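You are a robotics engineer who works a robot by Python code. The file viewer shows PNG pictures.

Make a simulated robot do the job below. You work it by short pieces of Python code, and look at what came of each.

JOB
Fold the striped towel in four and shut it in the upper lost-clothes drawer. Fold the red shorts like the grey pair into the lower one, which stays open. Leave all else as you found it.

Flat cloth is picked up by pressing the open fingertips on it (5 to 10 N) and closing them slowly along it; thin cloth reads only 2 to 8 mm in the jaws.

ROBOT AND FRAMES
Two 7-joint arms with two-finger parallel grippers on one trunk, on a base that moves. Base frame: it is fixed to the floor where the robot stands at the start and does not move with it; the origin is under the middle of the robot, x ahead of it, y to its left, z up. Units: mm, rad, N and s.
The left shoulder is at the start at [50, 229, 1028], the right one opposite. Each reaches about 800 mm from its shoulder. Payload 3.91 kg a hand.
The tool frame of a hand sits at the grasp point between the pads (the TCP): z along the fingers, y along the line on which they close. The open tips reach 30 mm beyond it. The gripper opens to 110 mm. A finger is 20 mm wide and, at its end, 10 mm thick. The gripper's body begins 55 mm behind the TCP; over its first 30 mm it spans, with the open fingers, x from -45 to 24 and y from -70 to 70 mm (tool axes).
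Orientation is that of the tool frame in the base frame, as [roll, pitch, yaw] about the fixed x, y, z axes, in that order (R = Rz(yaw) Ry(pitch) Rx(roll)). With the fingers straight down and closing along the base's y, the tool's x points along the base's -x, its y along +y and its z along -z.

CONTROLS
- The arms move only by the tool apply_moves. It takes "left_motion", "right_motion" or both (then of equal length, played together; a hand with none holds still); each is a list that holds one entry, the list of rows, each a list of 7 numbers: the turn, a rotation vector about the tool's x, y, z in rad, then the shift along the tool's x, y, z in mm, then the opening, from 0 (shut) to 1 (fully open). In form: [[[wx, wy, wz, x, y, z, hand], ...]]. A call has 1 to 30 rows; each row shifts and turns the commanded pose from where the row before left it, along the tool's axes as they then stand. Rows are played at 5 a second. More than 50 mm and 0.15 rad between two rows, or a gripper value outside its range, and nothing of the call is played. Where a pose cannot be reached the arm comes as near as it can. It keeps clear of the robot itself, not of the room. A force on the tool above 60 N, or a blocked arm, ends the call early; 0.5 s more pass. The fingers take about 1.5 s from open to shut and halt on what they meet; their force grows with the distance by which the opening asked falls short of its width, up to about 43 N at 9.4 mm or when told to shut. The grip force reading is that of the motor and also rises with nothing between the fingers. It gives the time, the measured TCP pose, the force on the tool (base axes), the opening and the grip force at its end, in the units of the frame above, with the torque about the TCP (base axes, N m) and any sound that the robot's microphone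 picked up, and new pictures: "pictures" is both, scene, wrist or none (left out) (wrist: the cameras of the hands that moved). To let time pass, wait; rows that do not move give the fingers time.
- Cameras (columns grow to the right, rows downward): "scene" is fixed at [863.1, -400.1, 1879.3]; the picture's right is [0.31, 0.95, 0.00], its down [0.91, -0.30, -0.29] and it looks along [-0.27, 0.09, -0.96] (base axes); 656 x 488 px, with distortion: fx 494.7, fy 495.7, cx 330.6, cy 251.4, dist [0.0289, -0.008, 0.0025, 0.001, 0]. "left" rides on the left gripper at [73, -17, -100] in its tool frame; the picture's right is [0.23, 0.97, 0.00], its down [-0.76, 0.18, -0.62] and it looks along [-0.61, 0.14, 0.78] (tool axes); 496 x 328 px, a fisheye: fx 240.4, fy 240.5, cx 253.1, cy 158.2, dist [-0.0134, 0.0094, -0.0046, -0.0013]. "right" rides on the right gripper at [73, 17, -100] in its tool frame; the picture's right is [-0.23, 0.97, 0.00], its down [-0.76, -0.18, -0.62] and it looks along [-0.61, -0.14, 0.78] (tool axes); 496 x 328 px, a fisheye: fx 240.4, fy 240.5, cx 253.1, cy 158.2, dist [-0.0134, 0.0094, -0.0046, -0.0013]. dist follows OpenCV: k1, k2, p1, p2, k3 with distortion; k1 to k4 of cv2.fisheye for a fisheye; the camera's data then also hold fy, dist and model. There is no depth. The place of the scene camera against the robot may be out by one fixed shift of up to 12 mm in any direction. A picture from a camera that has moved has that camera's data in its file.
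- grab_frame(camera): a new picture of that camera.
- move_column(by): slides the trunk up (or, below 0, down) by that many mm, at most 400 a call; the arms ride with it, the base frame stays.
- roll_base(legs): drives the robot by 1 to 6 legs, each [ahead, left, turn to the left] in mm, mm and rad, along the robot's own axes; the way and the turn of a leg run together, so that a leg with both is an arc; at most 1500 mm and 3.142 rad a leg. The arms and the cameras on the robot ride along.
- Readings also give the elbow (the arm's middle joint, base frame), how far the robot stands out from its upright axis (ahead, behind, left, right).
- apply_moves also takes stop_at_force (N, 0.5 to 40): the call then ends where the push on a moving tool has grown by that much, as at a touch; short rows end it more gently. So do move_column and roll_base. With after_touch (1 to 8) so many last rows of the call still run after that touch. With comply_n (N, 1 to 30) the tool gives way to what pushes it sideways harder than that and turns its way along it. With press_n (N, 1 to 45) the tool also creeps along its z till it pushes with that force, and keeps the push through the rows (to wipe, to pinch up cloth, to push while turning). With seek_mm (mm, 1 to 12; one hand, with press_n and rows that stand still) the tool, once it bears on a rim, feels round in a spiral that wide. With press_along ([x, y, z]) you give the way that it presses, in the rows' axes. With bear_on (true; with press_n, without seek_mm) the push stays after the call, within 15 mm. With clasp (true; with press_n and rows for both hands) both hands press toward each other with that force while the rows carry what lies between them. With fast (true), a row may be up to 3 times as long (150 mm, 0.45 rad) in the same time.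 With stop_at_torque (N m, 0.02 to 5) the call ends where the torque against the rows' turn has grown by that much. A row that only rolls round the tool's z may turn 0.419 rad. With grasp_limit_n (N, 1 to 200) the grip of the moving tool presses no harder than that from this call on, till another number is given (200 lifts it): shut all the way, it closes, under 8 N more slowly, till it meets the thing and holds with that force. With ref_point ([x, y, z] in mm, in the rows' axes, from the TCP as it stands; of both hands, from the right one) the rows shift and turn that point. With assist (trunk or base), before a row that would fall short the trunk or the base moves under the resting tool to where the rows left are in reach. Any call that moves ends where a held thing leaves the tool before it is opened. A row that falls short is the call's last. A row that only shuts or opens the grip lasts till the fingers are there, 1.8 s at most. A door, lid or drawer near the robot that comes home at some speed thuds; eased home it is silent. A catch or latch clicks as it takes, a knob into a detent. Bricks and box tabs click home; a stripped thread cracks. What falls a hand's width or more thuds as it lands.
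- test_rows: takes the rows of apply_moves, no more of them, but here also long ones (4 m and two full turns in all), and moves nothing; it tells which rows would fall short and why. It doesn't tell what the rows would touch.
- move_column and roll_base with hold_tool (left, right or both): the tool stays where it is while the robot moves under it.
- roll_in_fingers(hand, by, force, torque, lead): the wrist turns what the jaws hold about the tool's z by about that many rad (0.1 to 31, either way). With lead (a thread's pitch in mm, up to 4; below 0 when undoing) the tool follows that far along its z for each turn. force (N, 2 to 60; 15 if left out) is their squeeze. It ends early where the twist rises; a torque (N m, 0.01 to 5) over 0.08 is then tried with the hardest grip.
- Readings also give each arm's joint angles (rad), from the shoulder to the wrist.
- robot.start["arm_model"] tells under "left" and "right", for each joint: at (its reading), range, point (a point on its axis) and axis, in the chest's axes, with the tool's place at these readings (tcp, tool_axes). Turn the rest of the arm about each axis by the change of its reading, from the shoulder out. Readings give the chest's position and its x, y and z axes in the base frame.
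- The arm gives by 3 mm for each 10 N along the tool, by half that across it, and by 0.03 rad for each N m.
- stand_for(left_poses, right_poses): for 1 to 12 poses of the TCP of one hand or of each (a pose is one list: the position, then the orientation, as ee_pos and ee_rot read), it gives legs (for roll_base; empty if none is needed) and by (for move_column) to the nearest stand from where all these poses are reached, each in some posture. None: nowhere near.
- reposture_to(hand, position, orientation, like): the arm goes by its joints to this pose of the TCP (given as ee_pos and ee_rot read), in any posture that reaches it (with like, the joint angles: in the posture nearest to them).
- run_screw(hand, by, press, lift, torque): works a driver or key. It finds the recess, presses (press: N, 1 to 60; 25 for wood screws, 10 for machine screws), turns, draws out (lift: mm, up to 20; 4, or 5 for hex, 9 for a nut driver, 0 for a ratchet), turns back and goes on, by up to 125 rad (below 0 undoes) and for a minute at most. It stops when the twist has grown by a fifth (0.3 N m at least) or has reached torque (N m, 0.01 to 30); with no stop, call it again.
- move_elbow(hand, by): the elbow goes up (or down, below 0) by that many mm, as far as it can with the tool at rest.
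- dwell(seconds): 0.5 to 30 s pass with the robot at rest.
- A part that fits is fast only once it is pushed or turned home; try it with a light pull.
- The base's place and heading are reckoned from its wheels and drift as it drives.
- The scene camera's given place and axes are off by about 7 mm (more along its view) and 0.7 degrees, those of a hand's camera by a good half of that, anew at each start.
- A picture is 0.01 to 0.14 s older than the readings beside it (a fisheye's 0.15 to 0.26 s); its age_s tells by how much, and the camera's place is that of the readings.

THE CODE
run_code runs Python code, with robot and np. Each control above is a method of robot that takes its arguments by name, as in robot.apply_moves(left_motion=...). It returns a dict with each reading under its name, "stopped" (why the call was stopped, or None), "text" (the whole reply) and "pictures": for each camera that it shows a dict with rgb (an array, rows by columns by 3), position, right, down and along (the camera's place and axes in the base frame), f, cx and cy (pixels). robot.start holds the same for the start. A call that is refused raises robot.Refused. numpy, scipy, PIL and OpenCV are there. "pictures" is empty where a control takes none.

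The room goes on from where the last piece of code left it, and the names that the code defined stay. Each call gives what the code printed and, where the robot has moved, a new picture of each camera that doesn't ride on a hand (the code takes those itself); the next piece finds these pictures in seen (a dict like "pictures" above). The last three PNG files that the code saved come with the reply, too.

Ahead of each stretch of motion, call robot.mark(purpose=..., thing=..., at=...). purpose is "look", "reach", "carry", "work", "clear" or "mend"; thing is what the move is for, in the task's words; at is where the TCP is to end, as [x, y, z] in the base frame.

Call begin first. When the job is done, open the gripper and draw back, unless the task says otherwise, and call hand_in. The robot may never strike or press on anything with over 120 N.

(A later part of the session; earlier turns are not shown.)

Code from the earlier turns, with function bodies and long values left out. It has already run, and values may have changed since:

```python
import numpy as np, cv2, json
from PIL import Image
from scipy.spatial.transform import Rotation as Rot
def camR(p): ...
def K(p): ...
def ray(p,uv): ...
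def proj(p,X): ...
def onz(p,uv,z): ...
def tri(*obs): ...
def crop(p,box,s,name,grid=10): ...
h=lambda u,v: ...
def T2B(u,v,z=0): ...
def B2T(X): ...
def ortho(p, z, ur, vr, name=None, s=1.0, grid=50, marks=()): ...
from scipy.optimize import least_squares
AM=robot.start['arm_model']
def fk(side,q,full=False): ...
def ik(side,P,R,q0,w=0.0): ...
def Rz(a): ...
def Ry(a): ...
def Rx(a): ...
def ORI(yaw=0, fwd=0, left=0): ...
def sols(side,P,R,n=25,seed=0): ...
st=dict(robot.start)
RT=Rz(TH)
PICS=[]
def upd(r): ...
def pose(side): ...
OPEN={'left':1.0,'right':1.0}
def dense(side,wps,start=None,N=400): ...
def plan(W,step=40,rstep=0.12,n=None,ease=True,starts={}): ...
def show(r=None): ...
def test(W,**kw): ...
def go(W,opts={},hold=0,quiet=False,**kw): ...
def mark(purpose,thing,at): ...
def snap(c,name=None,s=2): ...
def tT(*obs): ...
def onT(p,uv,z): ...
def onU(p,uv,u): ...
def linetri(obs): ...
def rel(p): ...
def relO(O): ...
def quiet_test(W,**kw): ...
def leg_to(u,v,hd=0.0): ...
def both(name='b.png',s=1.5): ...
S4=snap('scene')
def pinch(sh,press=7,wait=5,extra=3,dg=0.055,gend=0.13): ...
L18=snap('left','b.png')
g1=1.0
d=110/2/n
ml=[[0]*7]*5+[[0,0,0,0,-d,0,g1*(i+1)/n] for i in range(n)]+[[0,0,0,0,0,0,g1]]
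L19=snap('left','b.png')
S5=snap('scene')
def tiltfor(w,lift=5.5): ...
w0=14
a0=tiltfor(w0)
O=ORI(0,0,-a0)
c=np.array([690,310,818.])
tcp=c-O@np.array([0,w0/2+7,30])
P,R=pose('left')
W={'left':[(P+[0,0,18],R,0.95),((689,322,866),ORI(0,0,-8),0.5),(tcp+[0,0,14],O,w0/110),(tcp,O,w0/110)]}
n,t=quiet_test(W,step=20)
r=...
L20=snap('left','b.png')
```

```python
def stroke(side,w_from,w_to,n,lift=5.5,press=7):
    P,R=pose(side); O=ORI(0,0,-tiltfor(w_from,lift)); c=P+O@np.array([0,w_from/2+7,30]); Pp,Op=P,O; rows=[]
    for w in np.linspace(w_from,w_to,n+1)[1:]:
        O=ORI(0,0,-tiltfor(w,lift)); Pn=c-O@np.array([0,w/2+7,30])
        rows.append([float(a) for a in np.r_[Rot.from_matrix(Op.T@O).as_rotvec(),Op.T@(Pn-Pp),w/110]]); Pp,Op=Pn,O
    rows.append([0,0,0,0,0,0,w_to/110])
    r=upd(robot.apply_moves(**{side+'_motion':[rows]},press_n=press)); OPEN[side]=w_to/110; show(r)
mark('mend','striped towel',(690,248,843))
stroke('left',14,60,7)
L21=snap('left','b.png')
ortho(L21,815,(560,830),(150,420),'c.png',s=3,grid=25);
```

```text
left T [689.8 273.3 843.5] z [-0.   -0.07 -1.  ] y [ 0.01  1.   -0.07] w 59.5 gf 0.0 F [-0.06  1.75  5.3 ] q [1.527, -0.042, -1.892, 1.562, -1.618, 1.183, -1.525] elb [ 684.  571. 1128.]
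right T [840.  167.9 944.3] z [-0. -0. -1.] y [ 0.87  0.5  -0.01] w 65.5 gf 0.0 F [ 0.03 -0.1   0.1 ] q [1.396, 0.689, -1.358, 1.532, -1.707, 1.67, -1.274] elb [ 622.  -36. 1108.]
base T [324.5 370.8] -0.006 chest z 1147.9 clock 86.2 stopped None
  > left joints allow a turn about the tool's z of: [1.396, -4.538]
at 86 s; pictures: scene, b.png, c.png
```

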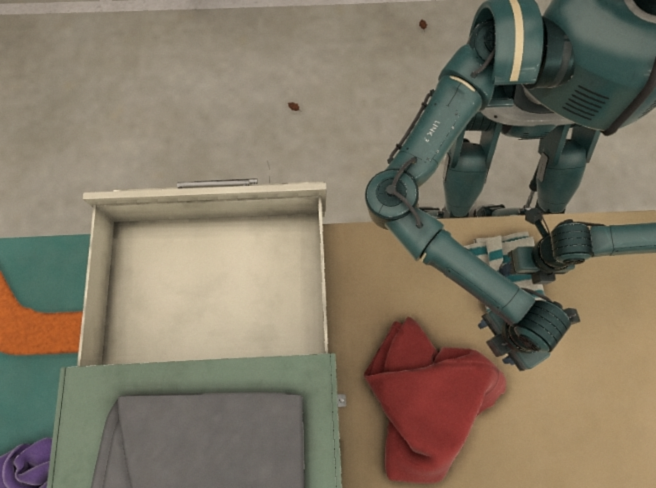

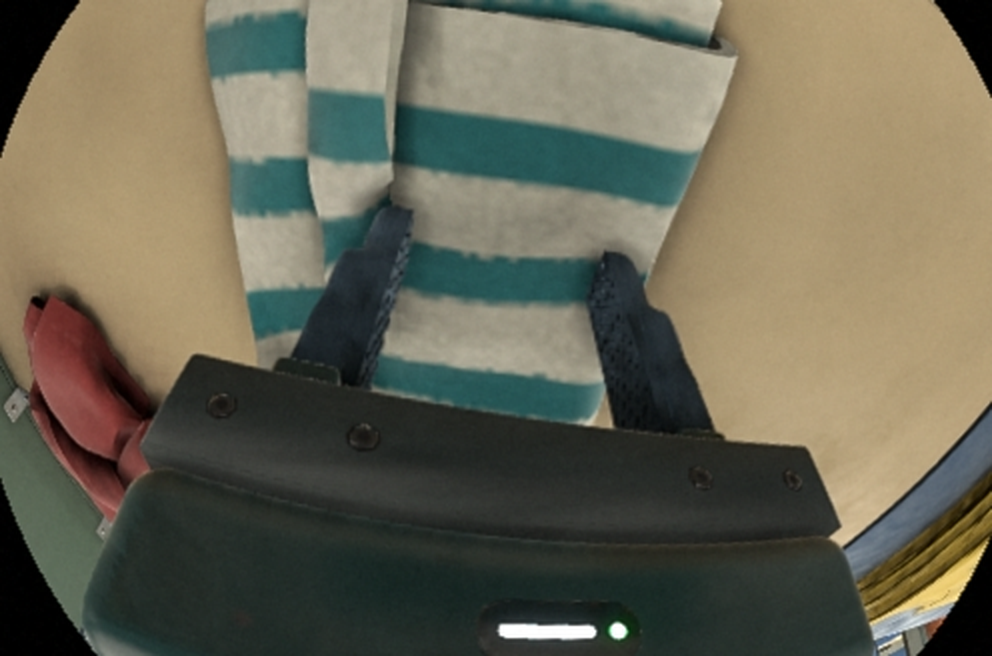

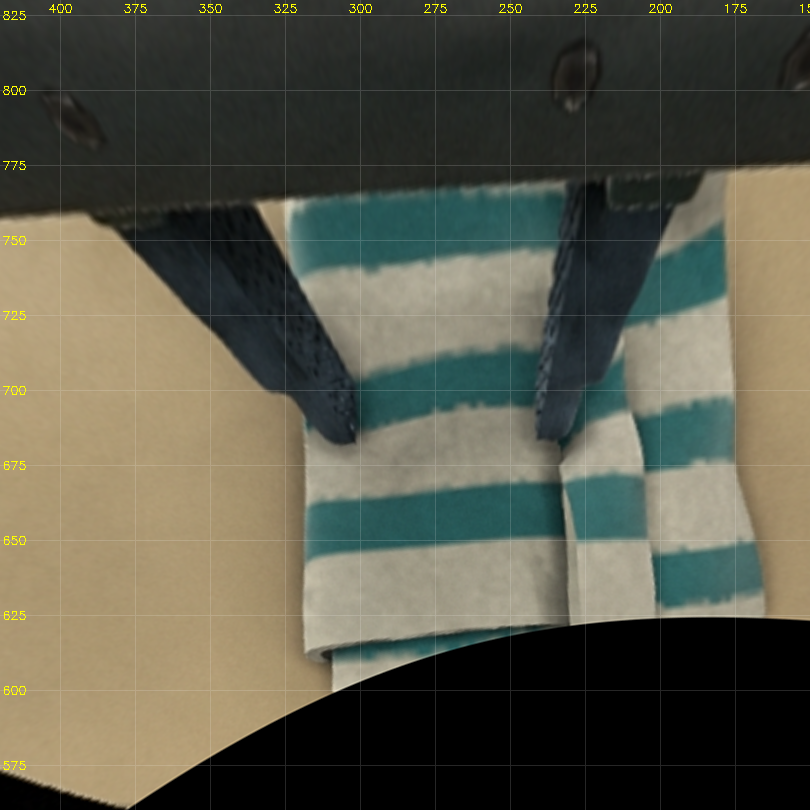

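```python
stroke('left',60,110,7)
L22=snap('left','b.png')
ortho(L22,815,(560,830),(120,390),'c.png',s=3,grid=25);
```

```text
left T [689.8 247.5 841.4] z [-0.   -0.03 -1.  ] y [ 0.    1.   -0.03] w 109.7 gf 0.4 F [0.05 1.36 5.2 ] q [1.511, -0.147, -1.887, 1.44, -1.59, 1.227, -1.543] elb [ 679.  540. 1124.]
right T [840.  167.9 944.4] z [-0. -0. -1.] y [ 0.87  0.5  -0.01] w 65.5 gf 0.1 F [ 0.12 -0.07  0.1 ] q [1.396, 0.689, -1.358, 1.532, -1.707, 1.67, -1.274] elb [ 622.  -36. 1108.]
base T [324.5 370.8] -0.006 chest z 1147.9 clock 88.0 stopped None
  > left joints allow a turn about the tool's z of: [1.396, -4.538]
at 88 s; pictures: scene, b.png, c.png
```

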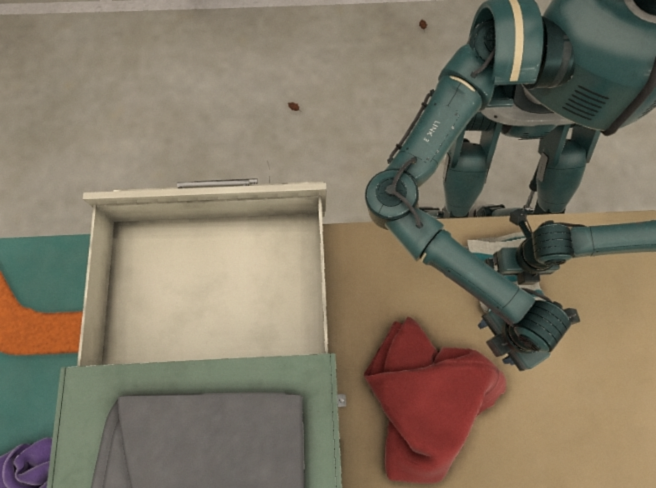

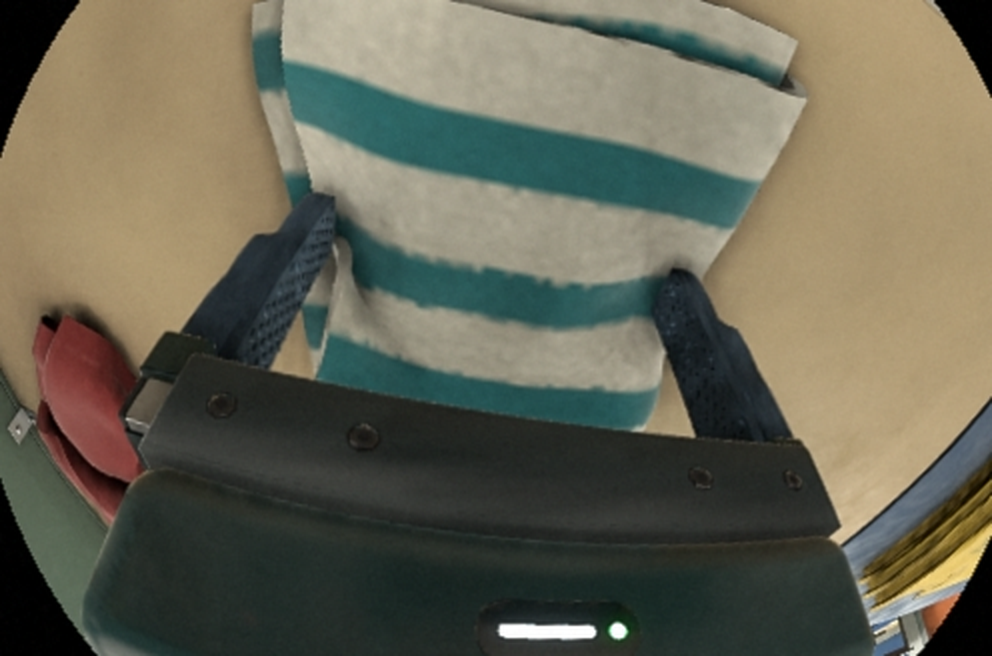

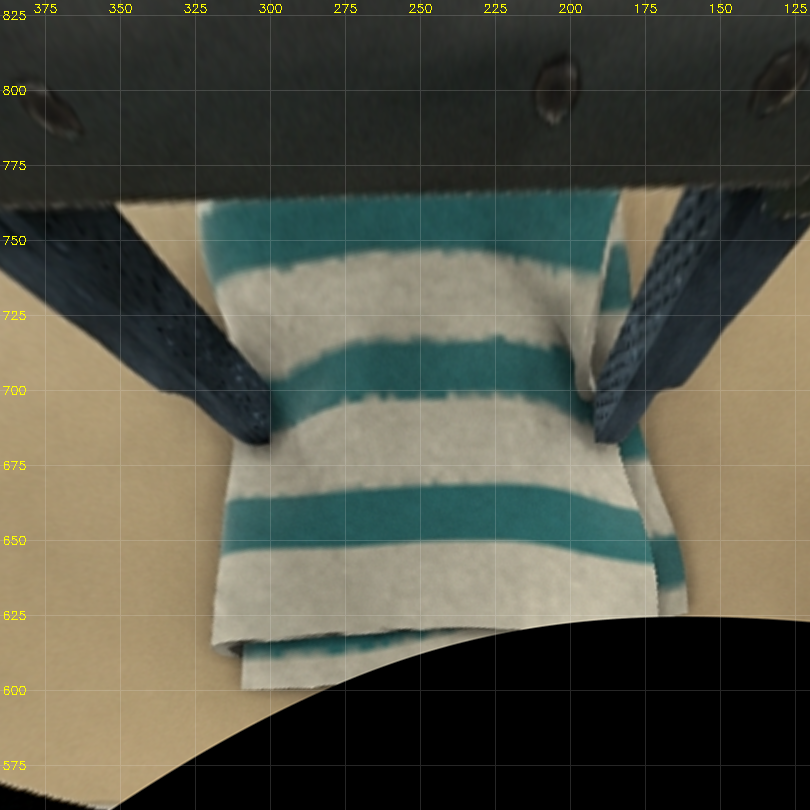

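```python
P,R=pose('right'); PL,RL=pose('left')
mark('clear','striped towel',(680,330,930))
W={'left':[(PL+[0,0,30],RL,1.0),((682,290,915),ORI(0),0.9),((675,350,930),ORI(0),0.8)]}
n,t=quiet_test(W,step=30); print(n,t)
if 'every row' in t: r=go(W,step=30)
L23=snap('left','b.png'); S5=snap('scene'); crop(S5,(436,190,596,350),6,'a.png')
ortho(L23,815,(560,830),(120,390),'c.png',s=3,grid=25);
```

```text
7 every row is in reach
left T [674.7 350.3 927.7] z [-0.   -0.01 -1.  ] y [-0.    1.   -0.01] w 89.8 gf 0.0 F [-0.11 -0.75 -0.2 ] q [1.696, 0.199, -1.789, 1.88, -1.508, 1.34, -1.477] elb [ 683.  646. 1182.]
right T [840.1 167.7 944.2] z [-0.01 -0.   -1.  ] y [ 0.87  0.5  -0.01] w 65.5 gf 0.1 F [0.17 0.15 0.2 ] q [1.396, 0.689, -1.358, 1.532, -1.707, 1.67, -1.274] elb [ 622.  -36. 1108.]
base T [324.5 370.8] -0.006 chest z 1147.9 clock 89.9 stopped None
  > left joints allow a turn about the tool's z of: [1.396, -4.538]
at 90 s; pictures: scene, b.png, a.png, c.png
```

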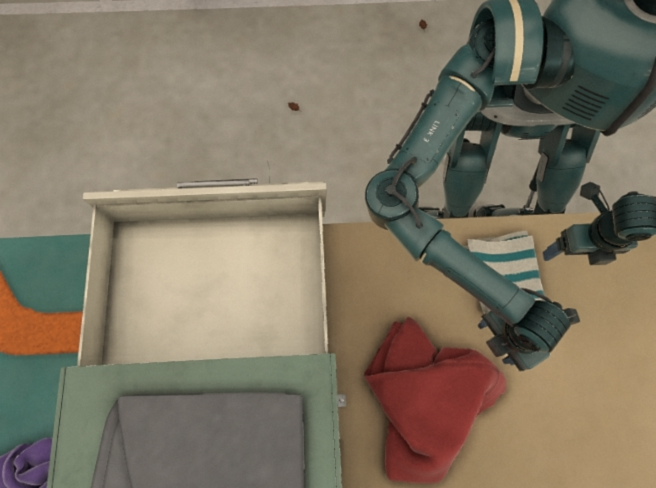

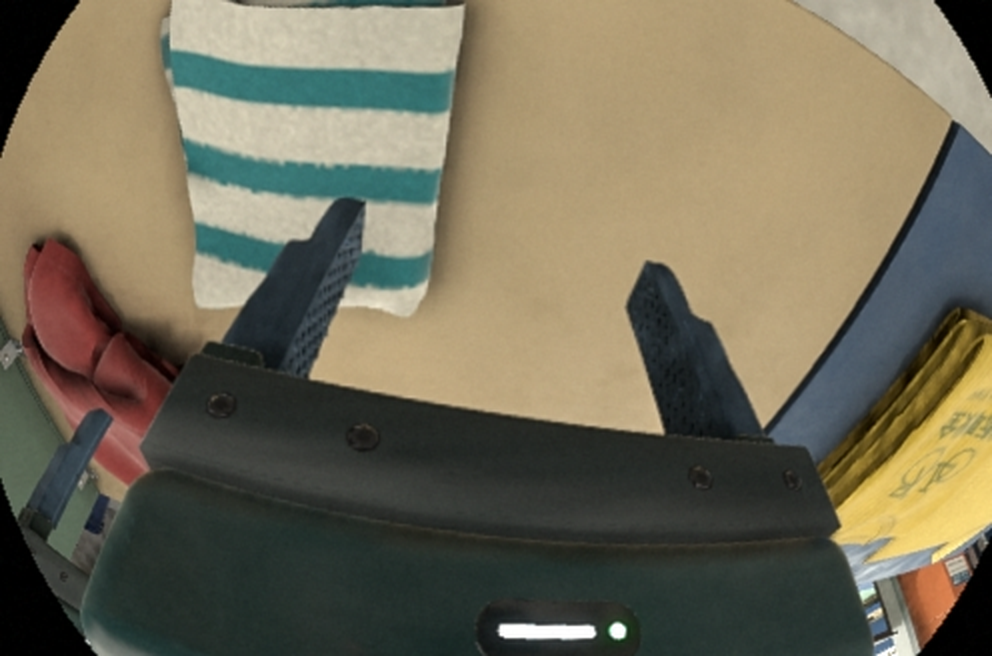

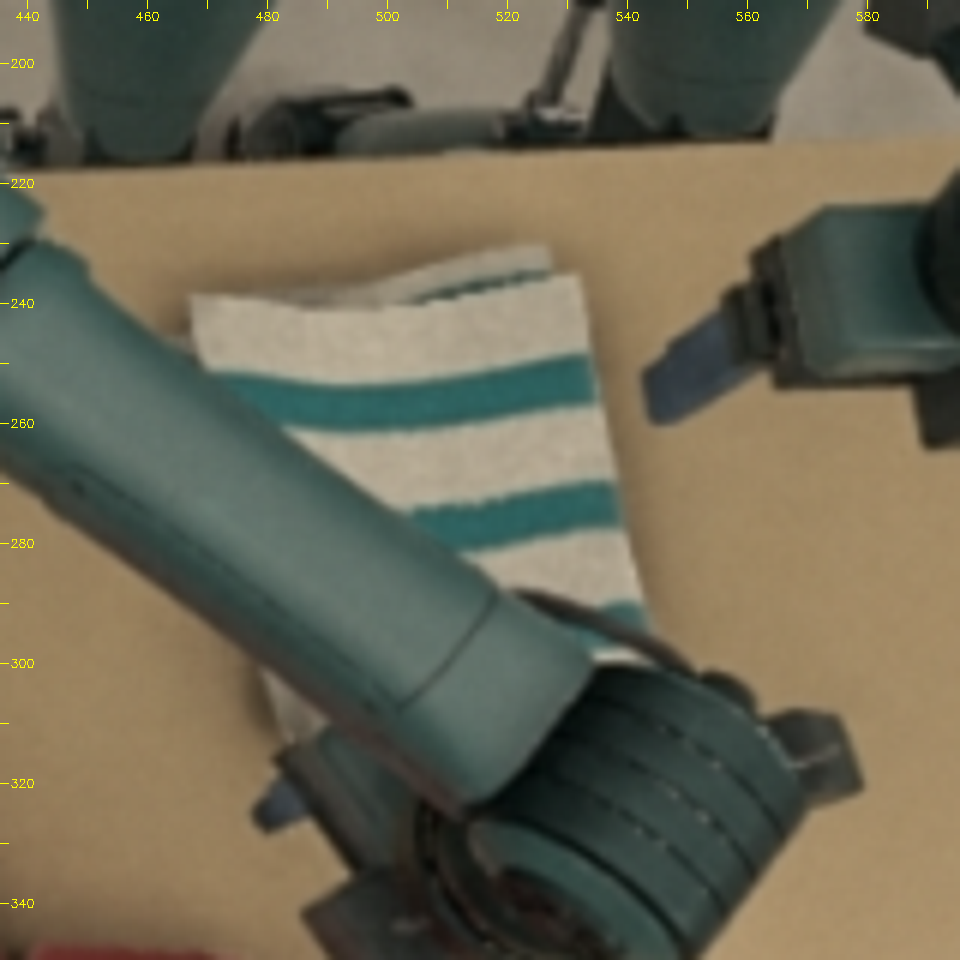

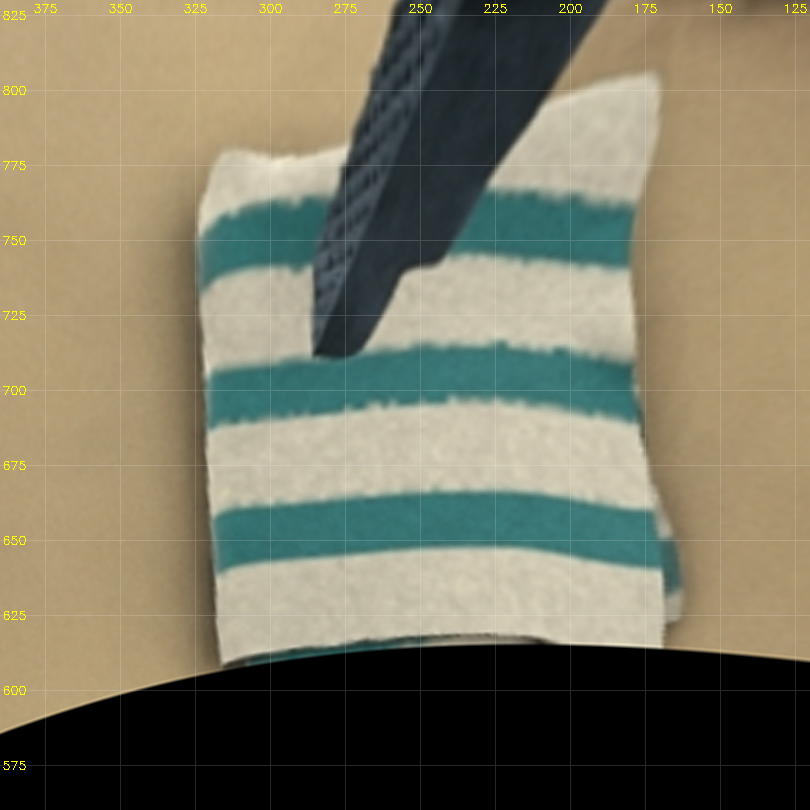

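```python
def chest():
    C=np.array(st['chest position'],float); A=np.array(st['chest axes'],float).T
    return RT.T@C, RT.T@A
def toC(P,R): C,A=chest(); return A.T@(np.array(P,float)-C), A.T@R
def armT(side,q):
    C,A=chest(); P,R,pts=fk(side,q,True); return C+A@P, A@R, [C+A@p for p in pts]
def ik_elbow(side,P,R,ez,q0):
    Pc,Rc=toC(P,R); rg=np.array(AM[side]['range']); C,A=chest()
    def f(q):
        p,r,pts=fk(side,q,True); return np.r_[(p-Pc)/100,Rot.from_matrix(r@Rc.T).as_rotvec()*2,(pts[3][2]+C[2]-ez)/1000]
    s_=least_squares(f,np.clip(q0,rg[:,0]+1e-3,rg[:,1]-1e-3),bounds=(rg[:,0],rg[:,1])); return s_.x,np.linalg.norm(s_.fun[:6])
def repost(side,P,R,q):
    r=upd(robot.reposture_to(hand=side,position=[float(a) for a in RT@np.array(P,float)],orientation=[float(a) for a in Rot.from_matrix(RT@R).as_euler('xyz')],like=[float(a) for a in q])); show(r); return r
def jpath(side,q1,n=6):
    q0=np.array(st[side+'_joint angles'])
    for a in np.linspace(0,1,n):
        P,R,pts=armT(side,q0+(q1-q0)*a); print(np.round(P),'z',R[:,2],'elb',np.round(pts[3]),'wr',np.round(pts[5]))
q,e=ik_elbow('right',(690,182,890),ORI(-90),1250,np.array(st['right_joint angles'])); print(q,e); jpath('right',q)
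```

```text
[ 2.06  0.71 -2.41  2.15 -1.51  0.96 -0.31] 4.308375601506251e-13
[840. 168. 944.] z [-0.01 -0.   -1.  ] elb [ 622.  -36. 1108.] wr [ 841.  168. 1134.]
[825. 193. 941.] z [ 0.06 -0.02 -1.  ] elb [ 625.  -37. 1138.] wr [ 813.  197. 1131.]
[801. 207. 931.] z [ 0.09 -0.02 -1.  ] elb [ 623.  -39. 1167.] wr [ 784.  211. 1120.]
[770. 208. 917.] z [ 0.09 -0.02 -1.  ] elb [ 617.  -41. 1196.] wr [ 753.  212. 1106.]
[732. 198. 902.] z [ 0.05 -0.01 -1.  ] elb [ 608.  -44. 1224.] wr [ 722.  201. 1092.]
[690. 182. 890.] z [ 0.  0. -1.] elb [ 595.  -47. 1250.] wr [ 690.  182. 1080.]
at 90 s; pictures: none, as the robot has not moved
```

```python
mark('clear','striped towel',(700,560,960))
r=go({'left':[((700,560,960),ORI(0),0.6)]},quiet=True)
mark('mend','striped towel',(690,182,842))
repost('right',(690,182,890),ORI(-90),q)
R12=snap('right','b.png'); S5=snap('scene'); crop(S5,(436,190,596,350),6,'a.png')
ortho(R12,815,(560,830),(120,390),'c.png',s=3,grid=25);
```

```text
left T [700.1 559.7 960.6] z [ 0.  0. -1.] y [0. 1. 0.] w 67.2 gf 0.1 F [ 0.25 -0.14  0.2 ] q [1.829, 0.888, -1.857, 2.145, -1.482, 1.414, -1.911] elb [ 582.  833. 1196.]
right T [689.5 181.7 890.5] z [ 0.01  0.   -1.  ] y [ 1.   -0.    0.01] w 65.5 gf 0.1 F [ 0.12 -0.07  0.2 ] q [2.028, 0.749, -2.36, 2.159, -1.536, 1.004, -0.305] elb [ 592.  -55. 1240.]
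base T [324.5 370.8] -0.006 chest z 1148.0 clock 93.9 stopped None
at 94 s; pictures: scene, b.png, a.png, c.png
```

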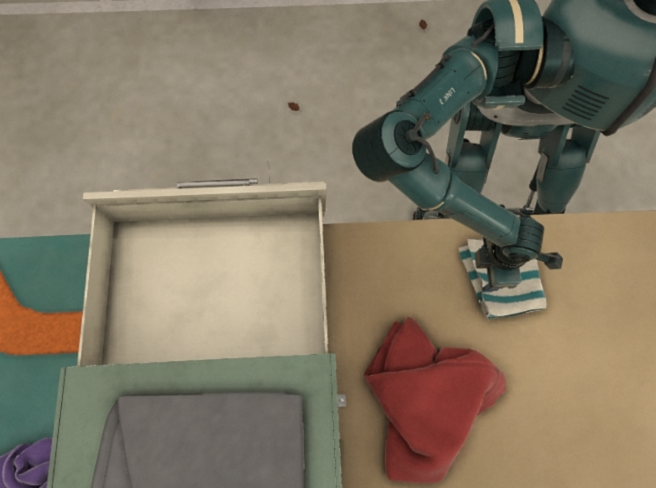

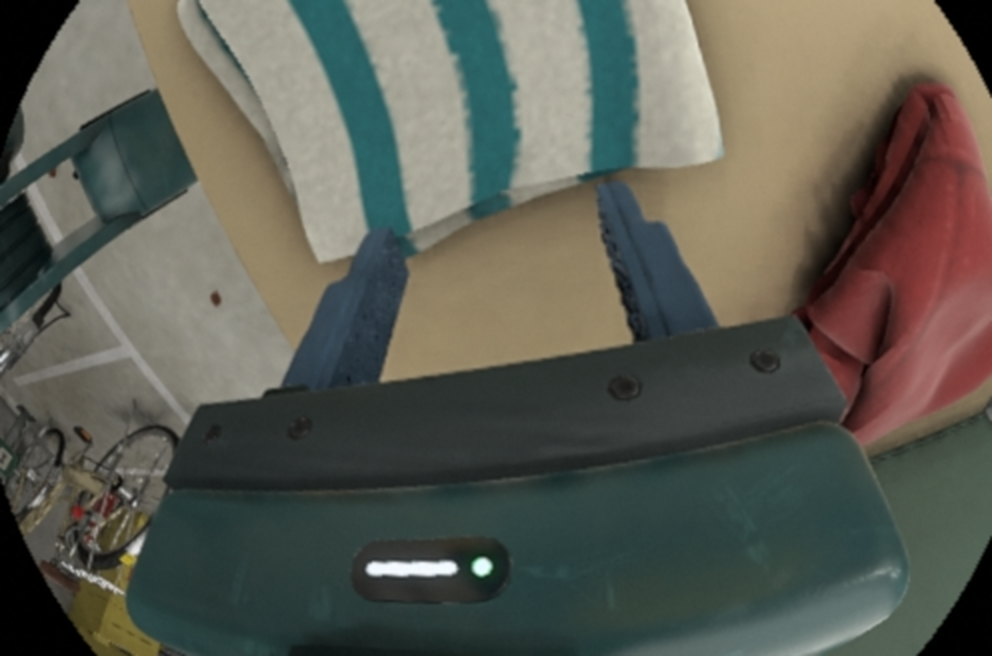

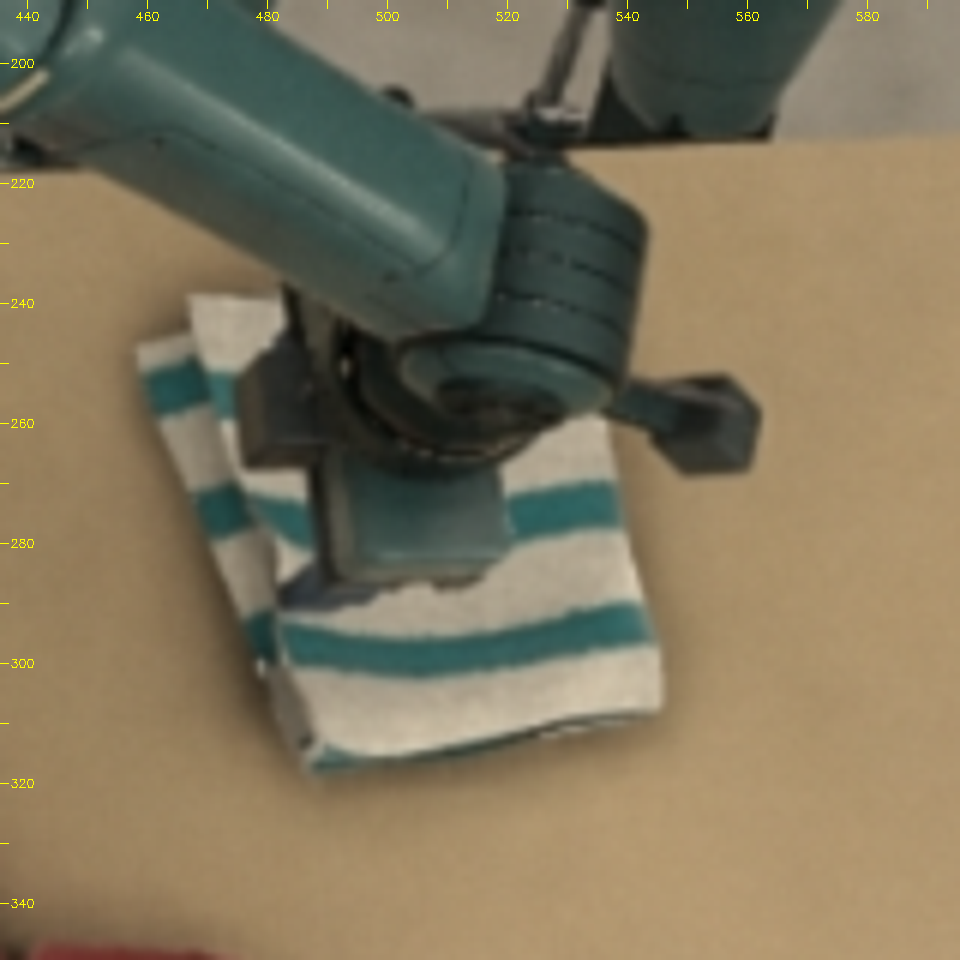

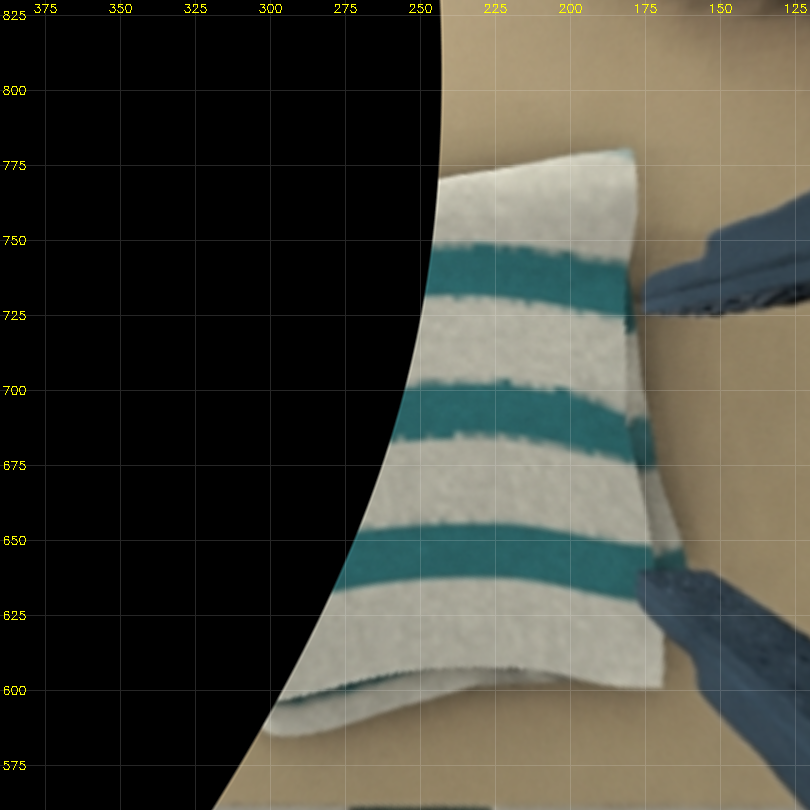

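```python
print('inner near corner',onT(S5,(458.3,247),808), 'L22',onT(L22,h(253,4),810))
print('outer near corner',tT((S5,(467,238.5)),(R12,h(320,263))),onT(S5,(467,238.5),815))
print('outer far corner',tT((S5,(488,314)),(R12,h(722,152)),(L23,h(197,305))))
print('inner edge far',onT(S5,(478,300),808),'mid',onT(S5,(470,277),808))
print('crease near/far',onT(S5,[(531.5,235.5),(546,306)],815))
print('lower corner at pin stage',onT(L20,h(268,345),808), 'first fold state near corner', onT(S4,(529,237),806))
Sx=[p for c,p in PICS if c=='scene']
a=ortho(Sx[-1],808,(560,830),(120,390),s=2.5,grid=25); b=ortho(Sx[-3],808,(560,830),(120,390),s=2.5,grid=25)
Image.fromarray(np.hstack([a,b])).save('a.png')
```

```text
inner near corner [620.3 144.7 808. ] L22 [626.3 158.2 810. ]
outer near corner (array([600.4, 166.8, 810.6]), [1.5, 1.5]) [603.4 164.7 815. ]
outer far corner (array([778.7, 185.8, 832.4]), [3.9, 5.8, 6.9])
inner edge far [742.9 172.4 808. ] mid [690.8 161.9 808. ]
crease near/far [[603.2 310.1 815. ]
 [763.8 314.3 815. ]]
lower corner at pin stage [783.5 192.4 808. ] first fold state near corner [603.7 307.9 806. ]
at 94 s; pictures: a.png
```

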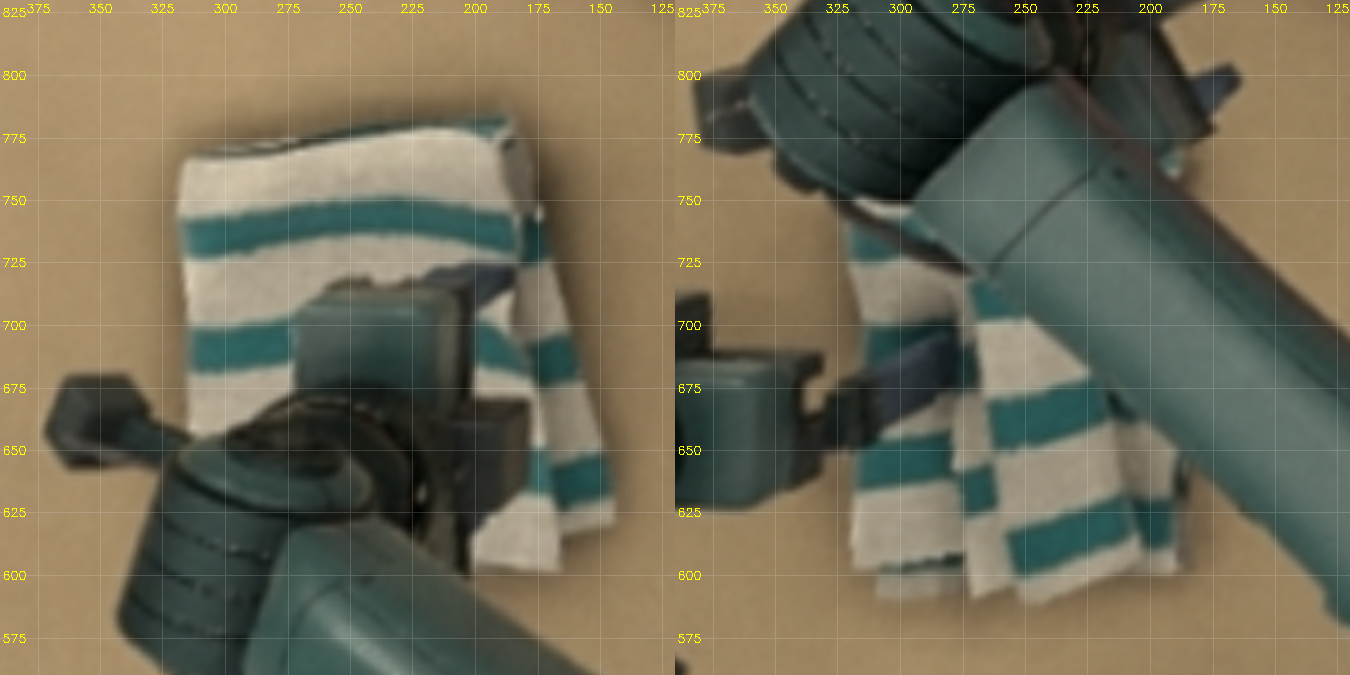

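```python
mark('mend','striped towel',(655,175,842))
r=go({'right':[((657,175,868),ORI(-90),0.42),((655,175,848),ORI(-90),0.42)]},step=18,quiet=True)
R13=snap('right','a.png')
pinch({'right':(0,0,0)},press=6)
R14=snap('right','b.png'); S5=snap('scene'); crop(S5,(436,190,596,350),6,'c.png')
```

```text
left T [699.9 559.8 960.6] z [ 0.  0. -1.] y [0. 1. 0.] w 67.2 gf 0.1 F [-0.04 -0.22  0.  ] q [1.829, 0.888, -1.857, 2.145, -1.482, 1.414, -1.911] elb [ 582.  833. 1196.]
right T [655.4 175.2 840. ] z [-0.01 -0.   -1.  ] y [ 1.   -0.   -0.01] w 7.0 gf 36.1 F [-0.11 -0.75  6.1 ] q [1.716, 0.876, -2.19, 2.218, -1.808, 1.117, -0.206] elb [ 584.  -82. 1167.]
base T [324.5 370.8] -0.006 chest z 1147.9 clock 100.5 stopped None
  > right joints allow a turn about the tool's z of: [3.316, -2.793]
at 101 s; pictures: scene, a.png, b.png, c.png
```

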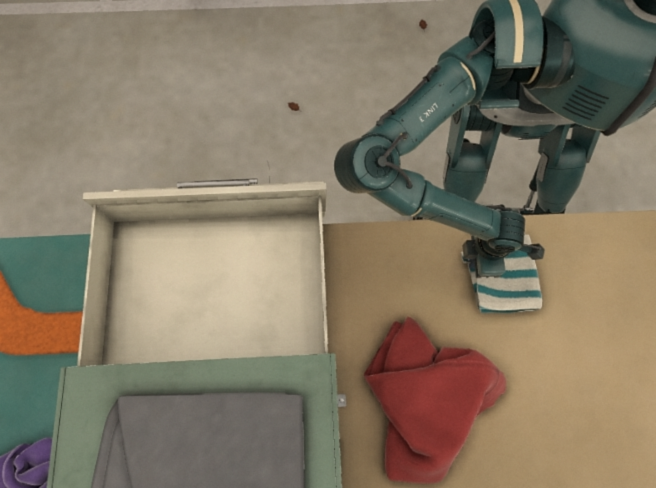

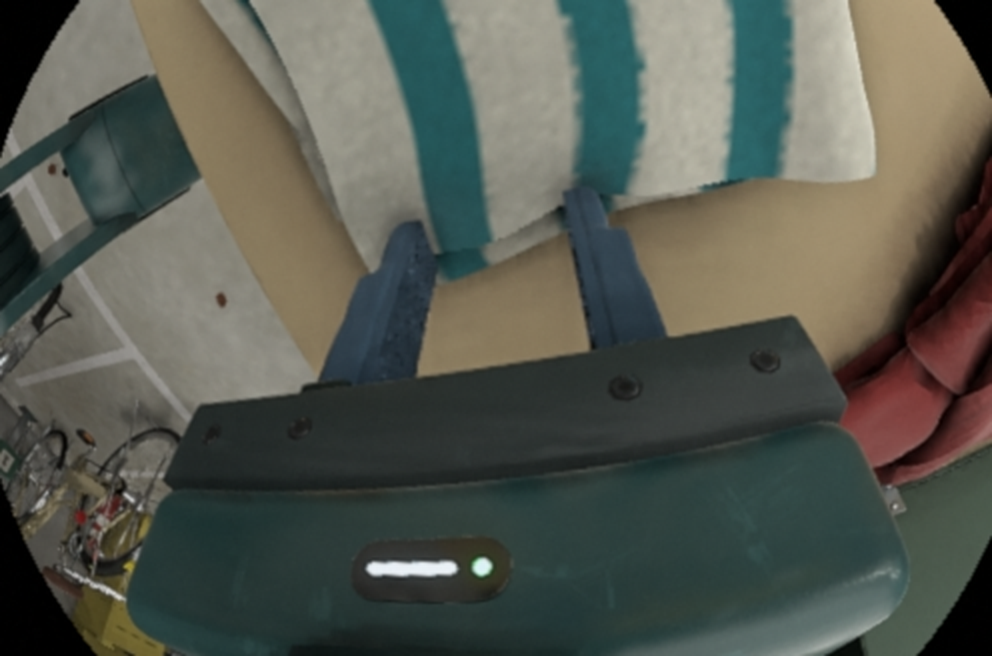

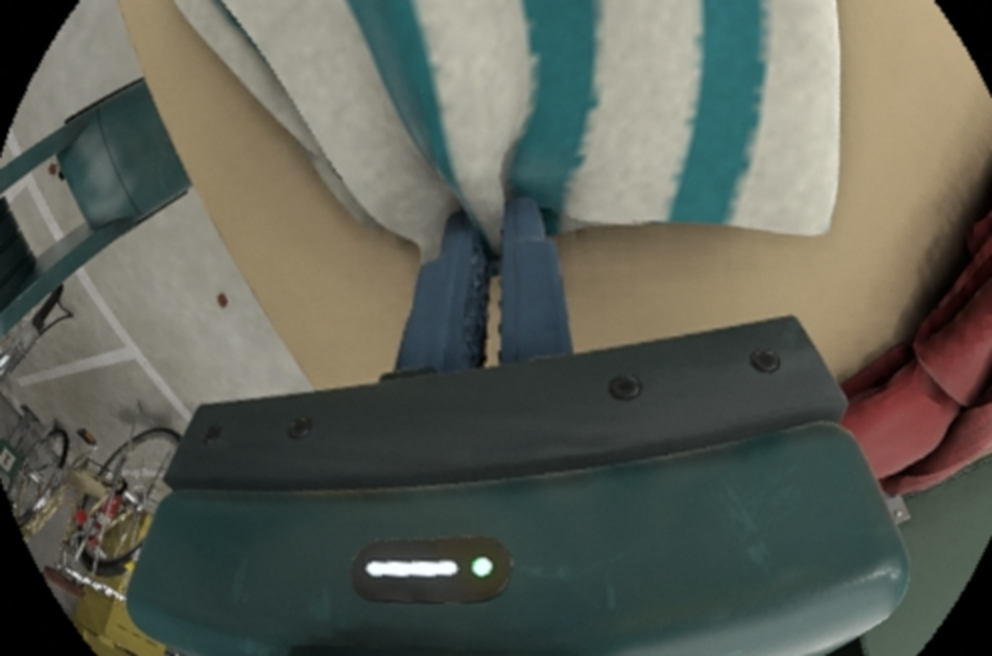

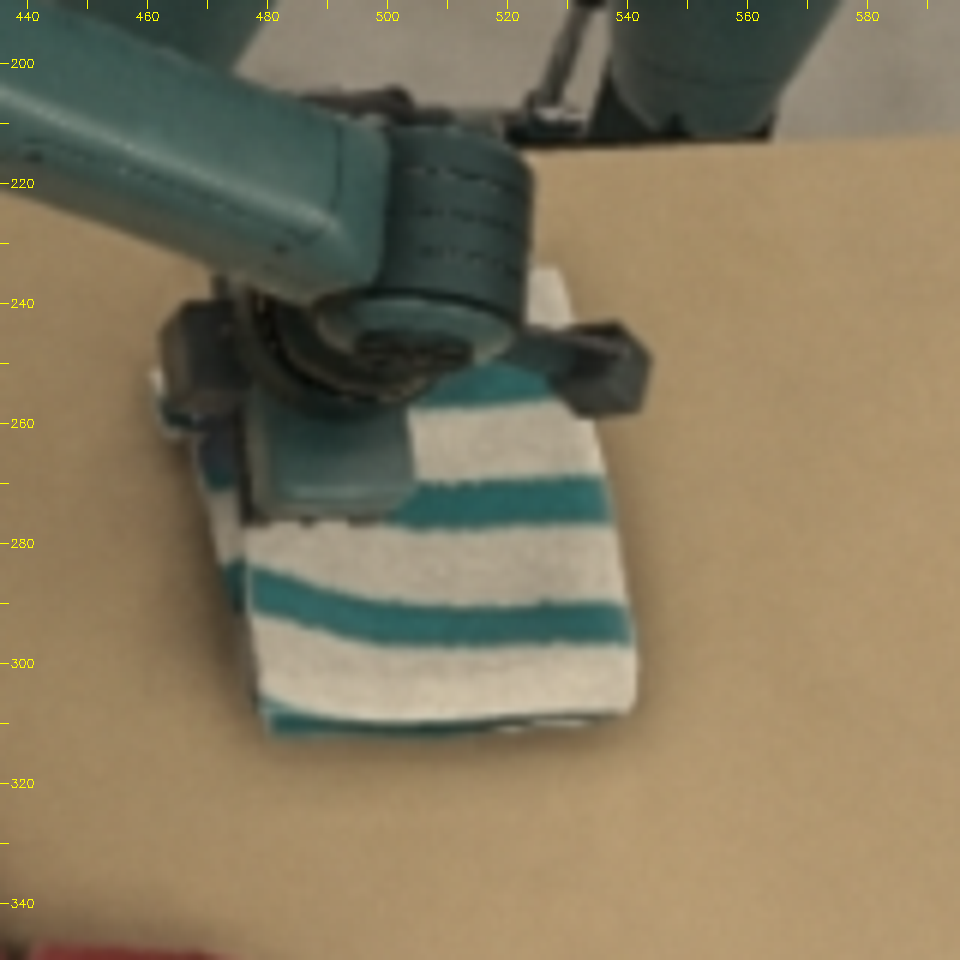

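```python
mark('mend','striped towel',(655,197,850))
r=go({'right':[((655,186,880),ORI(-90),0),((655,220,922),ORI(-90,0,8),0),((655,258,930),ORI(-90,0,14),0)]},step=20)
R15=snap('right','b.png'); S6=snap('scene'); crop(S6,(436,190,596,350),6,'c.png'); ortho(S6,808,(560,830),(120,390),'a.png',s=3,grid=25);
```

```text
left T [700.4 559.6 960.7] z [ 0.  0. -1.] y [0. 1. 0.] w 67.2 gf 0.2 F [-0.06 -0.53  0.  ] q [1.829, 0.888, -1.857, 2.145, -1.48, 1.414, -1.911] elb [ 582.  833. 1196.]
right T [654.2 257.7 928.8] z [-0.    0.24 -0.97] y [ 1.  0. -0.] w 6.8 gf 36.0 F [ 0.59 -0.26  0.3 ] q [1.819, 0.833, -1.974, 2.286, -1.545, 1.056, -0.169] elb [ 591.  -71. 1194.]
base T [324.5 370.8] -0.006 chest z 1147.6 clock 102.8 stopped None
  > right joints allow a turn about the tool's z of: [3.142, -2.793]
at 103 s; pictures: scene, b.png, c.png, a.png
```

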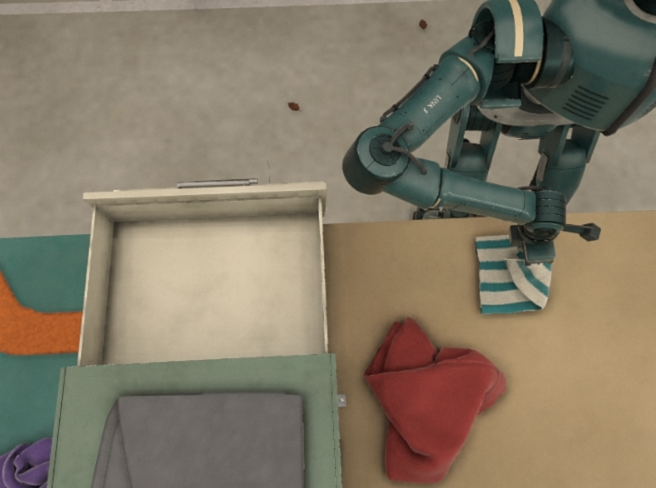

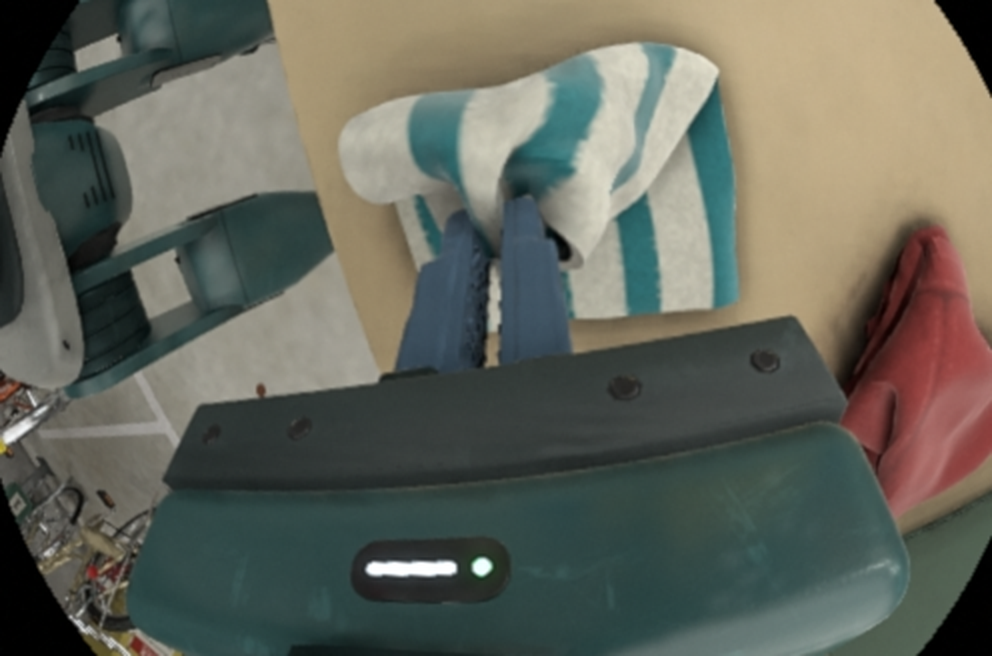

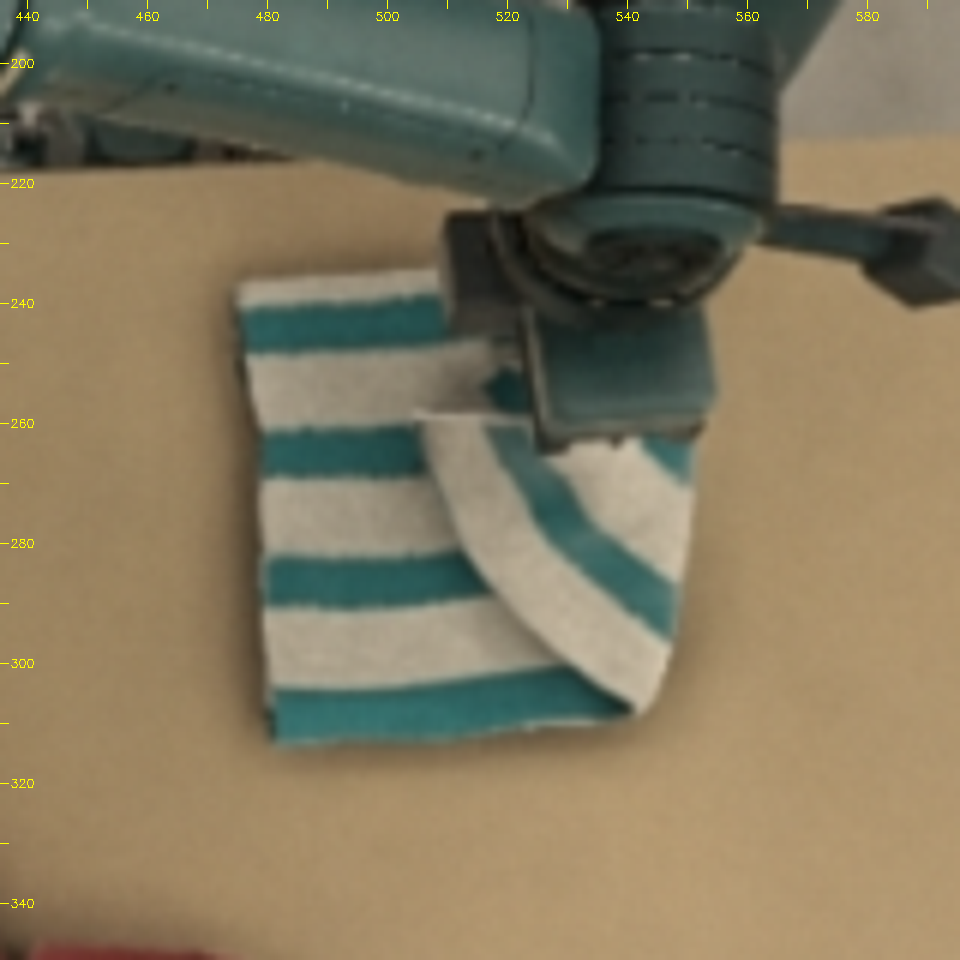

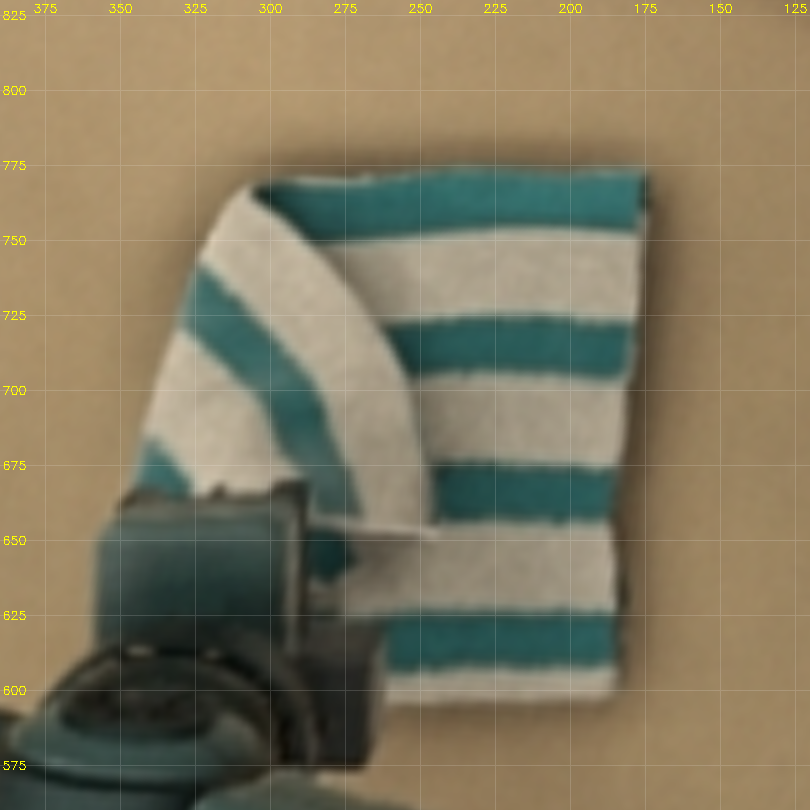

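```python
r=go({'right':[((656,222,915),ORI(-90,0,8),0),((657,198,885),ORI(-90,0,2),0)]},step=15)
R15=snap('right','b.png'); S6=snap('scene'); crop(S6,(436,190,596,350),6,'c.png')
```

```text
left T [700.3 559.5 960.8] z [ 0.  0. -1.] y [0. 1. 0.] w 67.2 gf 0.0 F [-0.11 -0.34 -0.2 ] q [1.831, 0.888, -1.857, 2.145, -1.478, 1.415, -1.911] elb [ 582.  833. 1196.]
right T [657.7 197.5 884.3] z [ 0.    0.04 -1.  ] y [1. 0. 0.] w 6.8 gf 36.3 F [0.19 0.05 0.4 ] q [1.803, 0.864, -2.114, 2.265, -1.684, 1.159, -0.197] elb [ 585.  -79. 1186.]
base T [324.5 370.8] -0.006 chest z 1147.0 clock 104.8 stopped None
  > right joints allow a turn about the tool's z of: [3.142, -2.793]
at 105 s; pictures: scene, b.png, c.png
```

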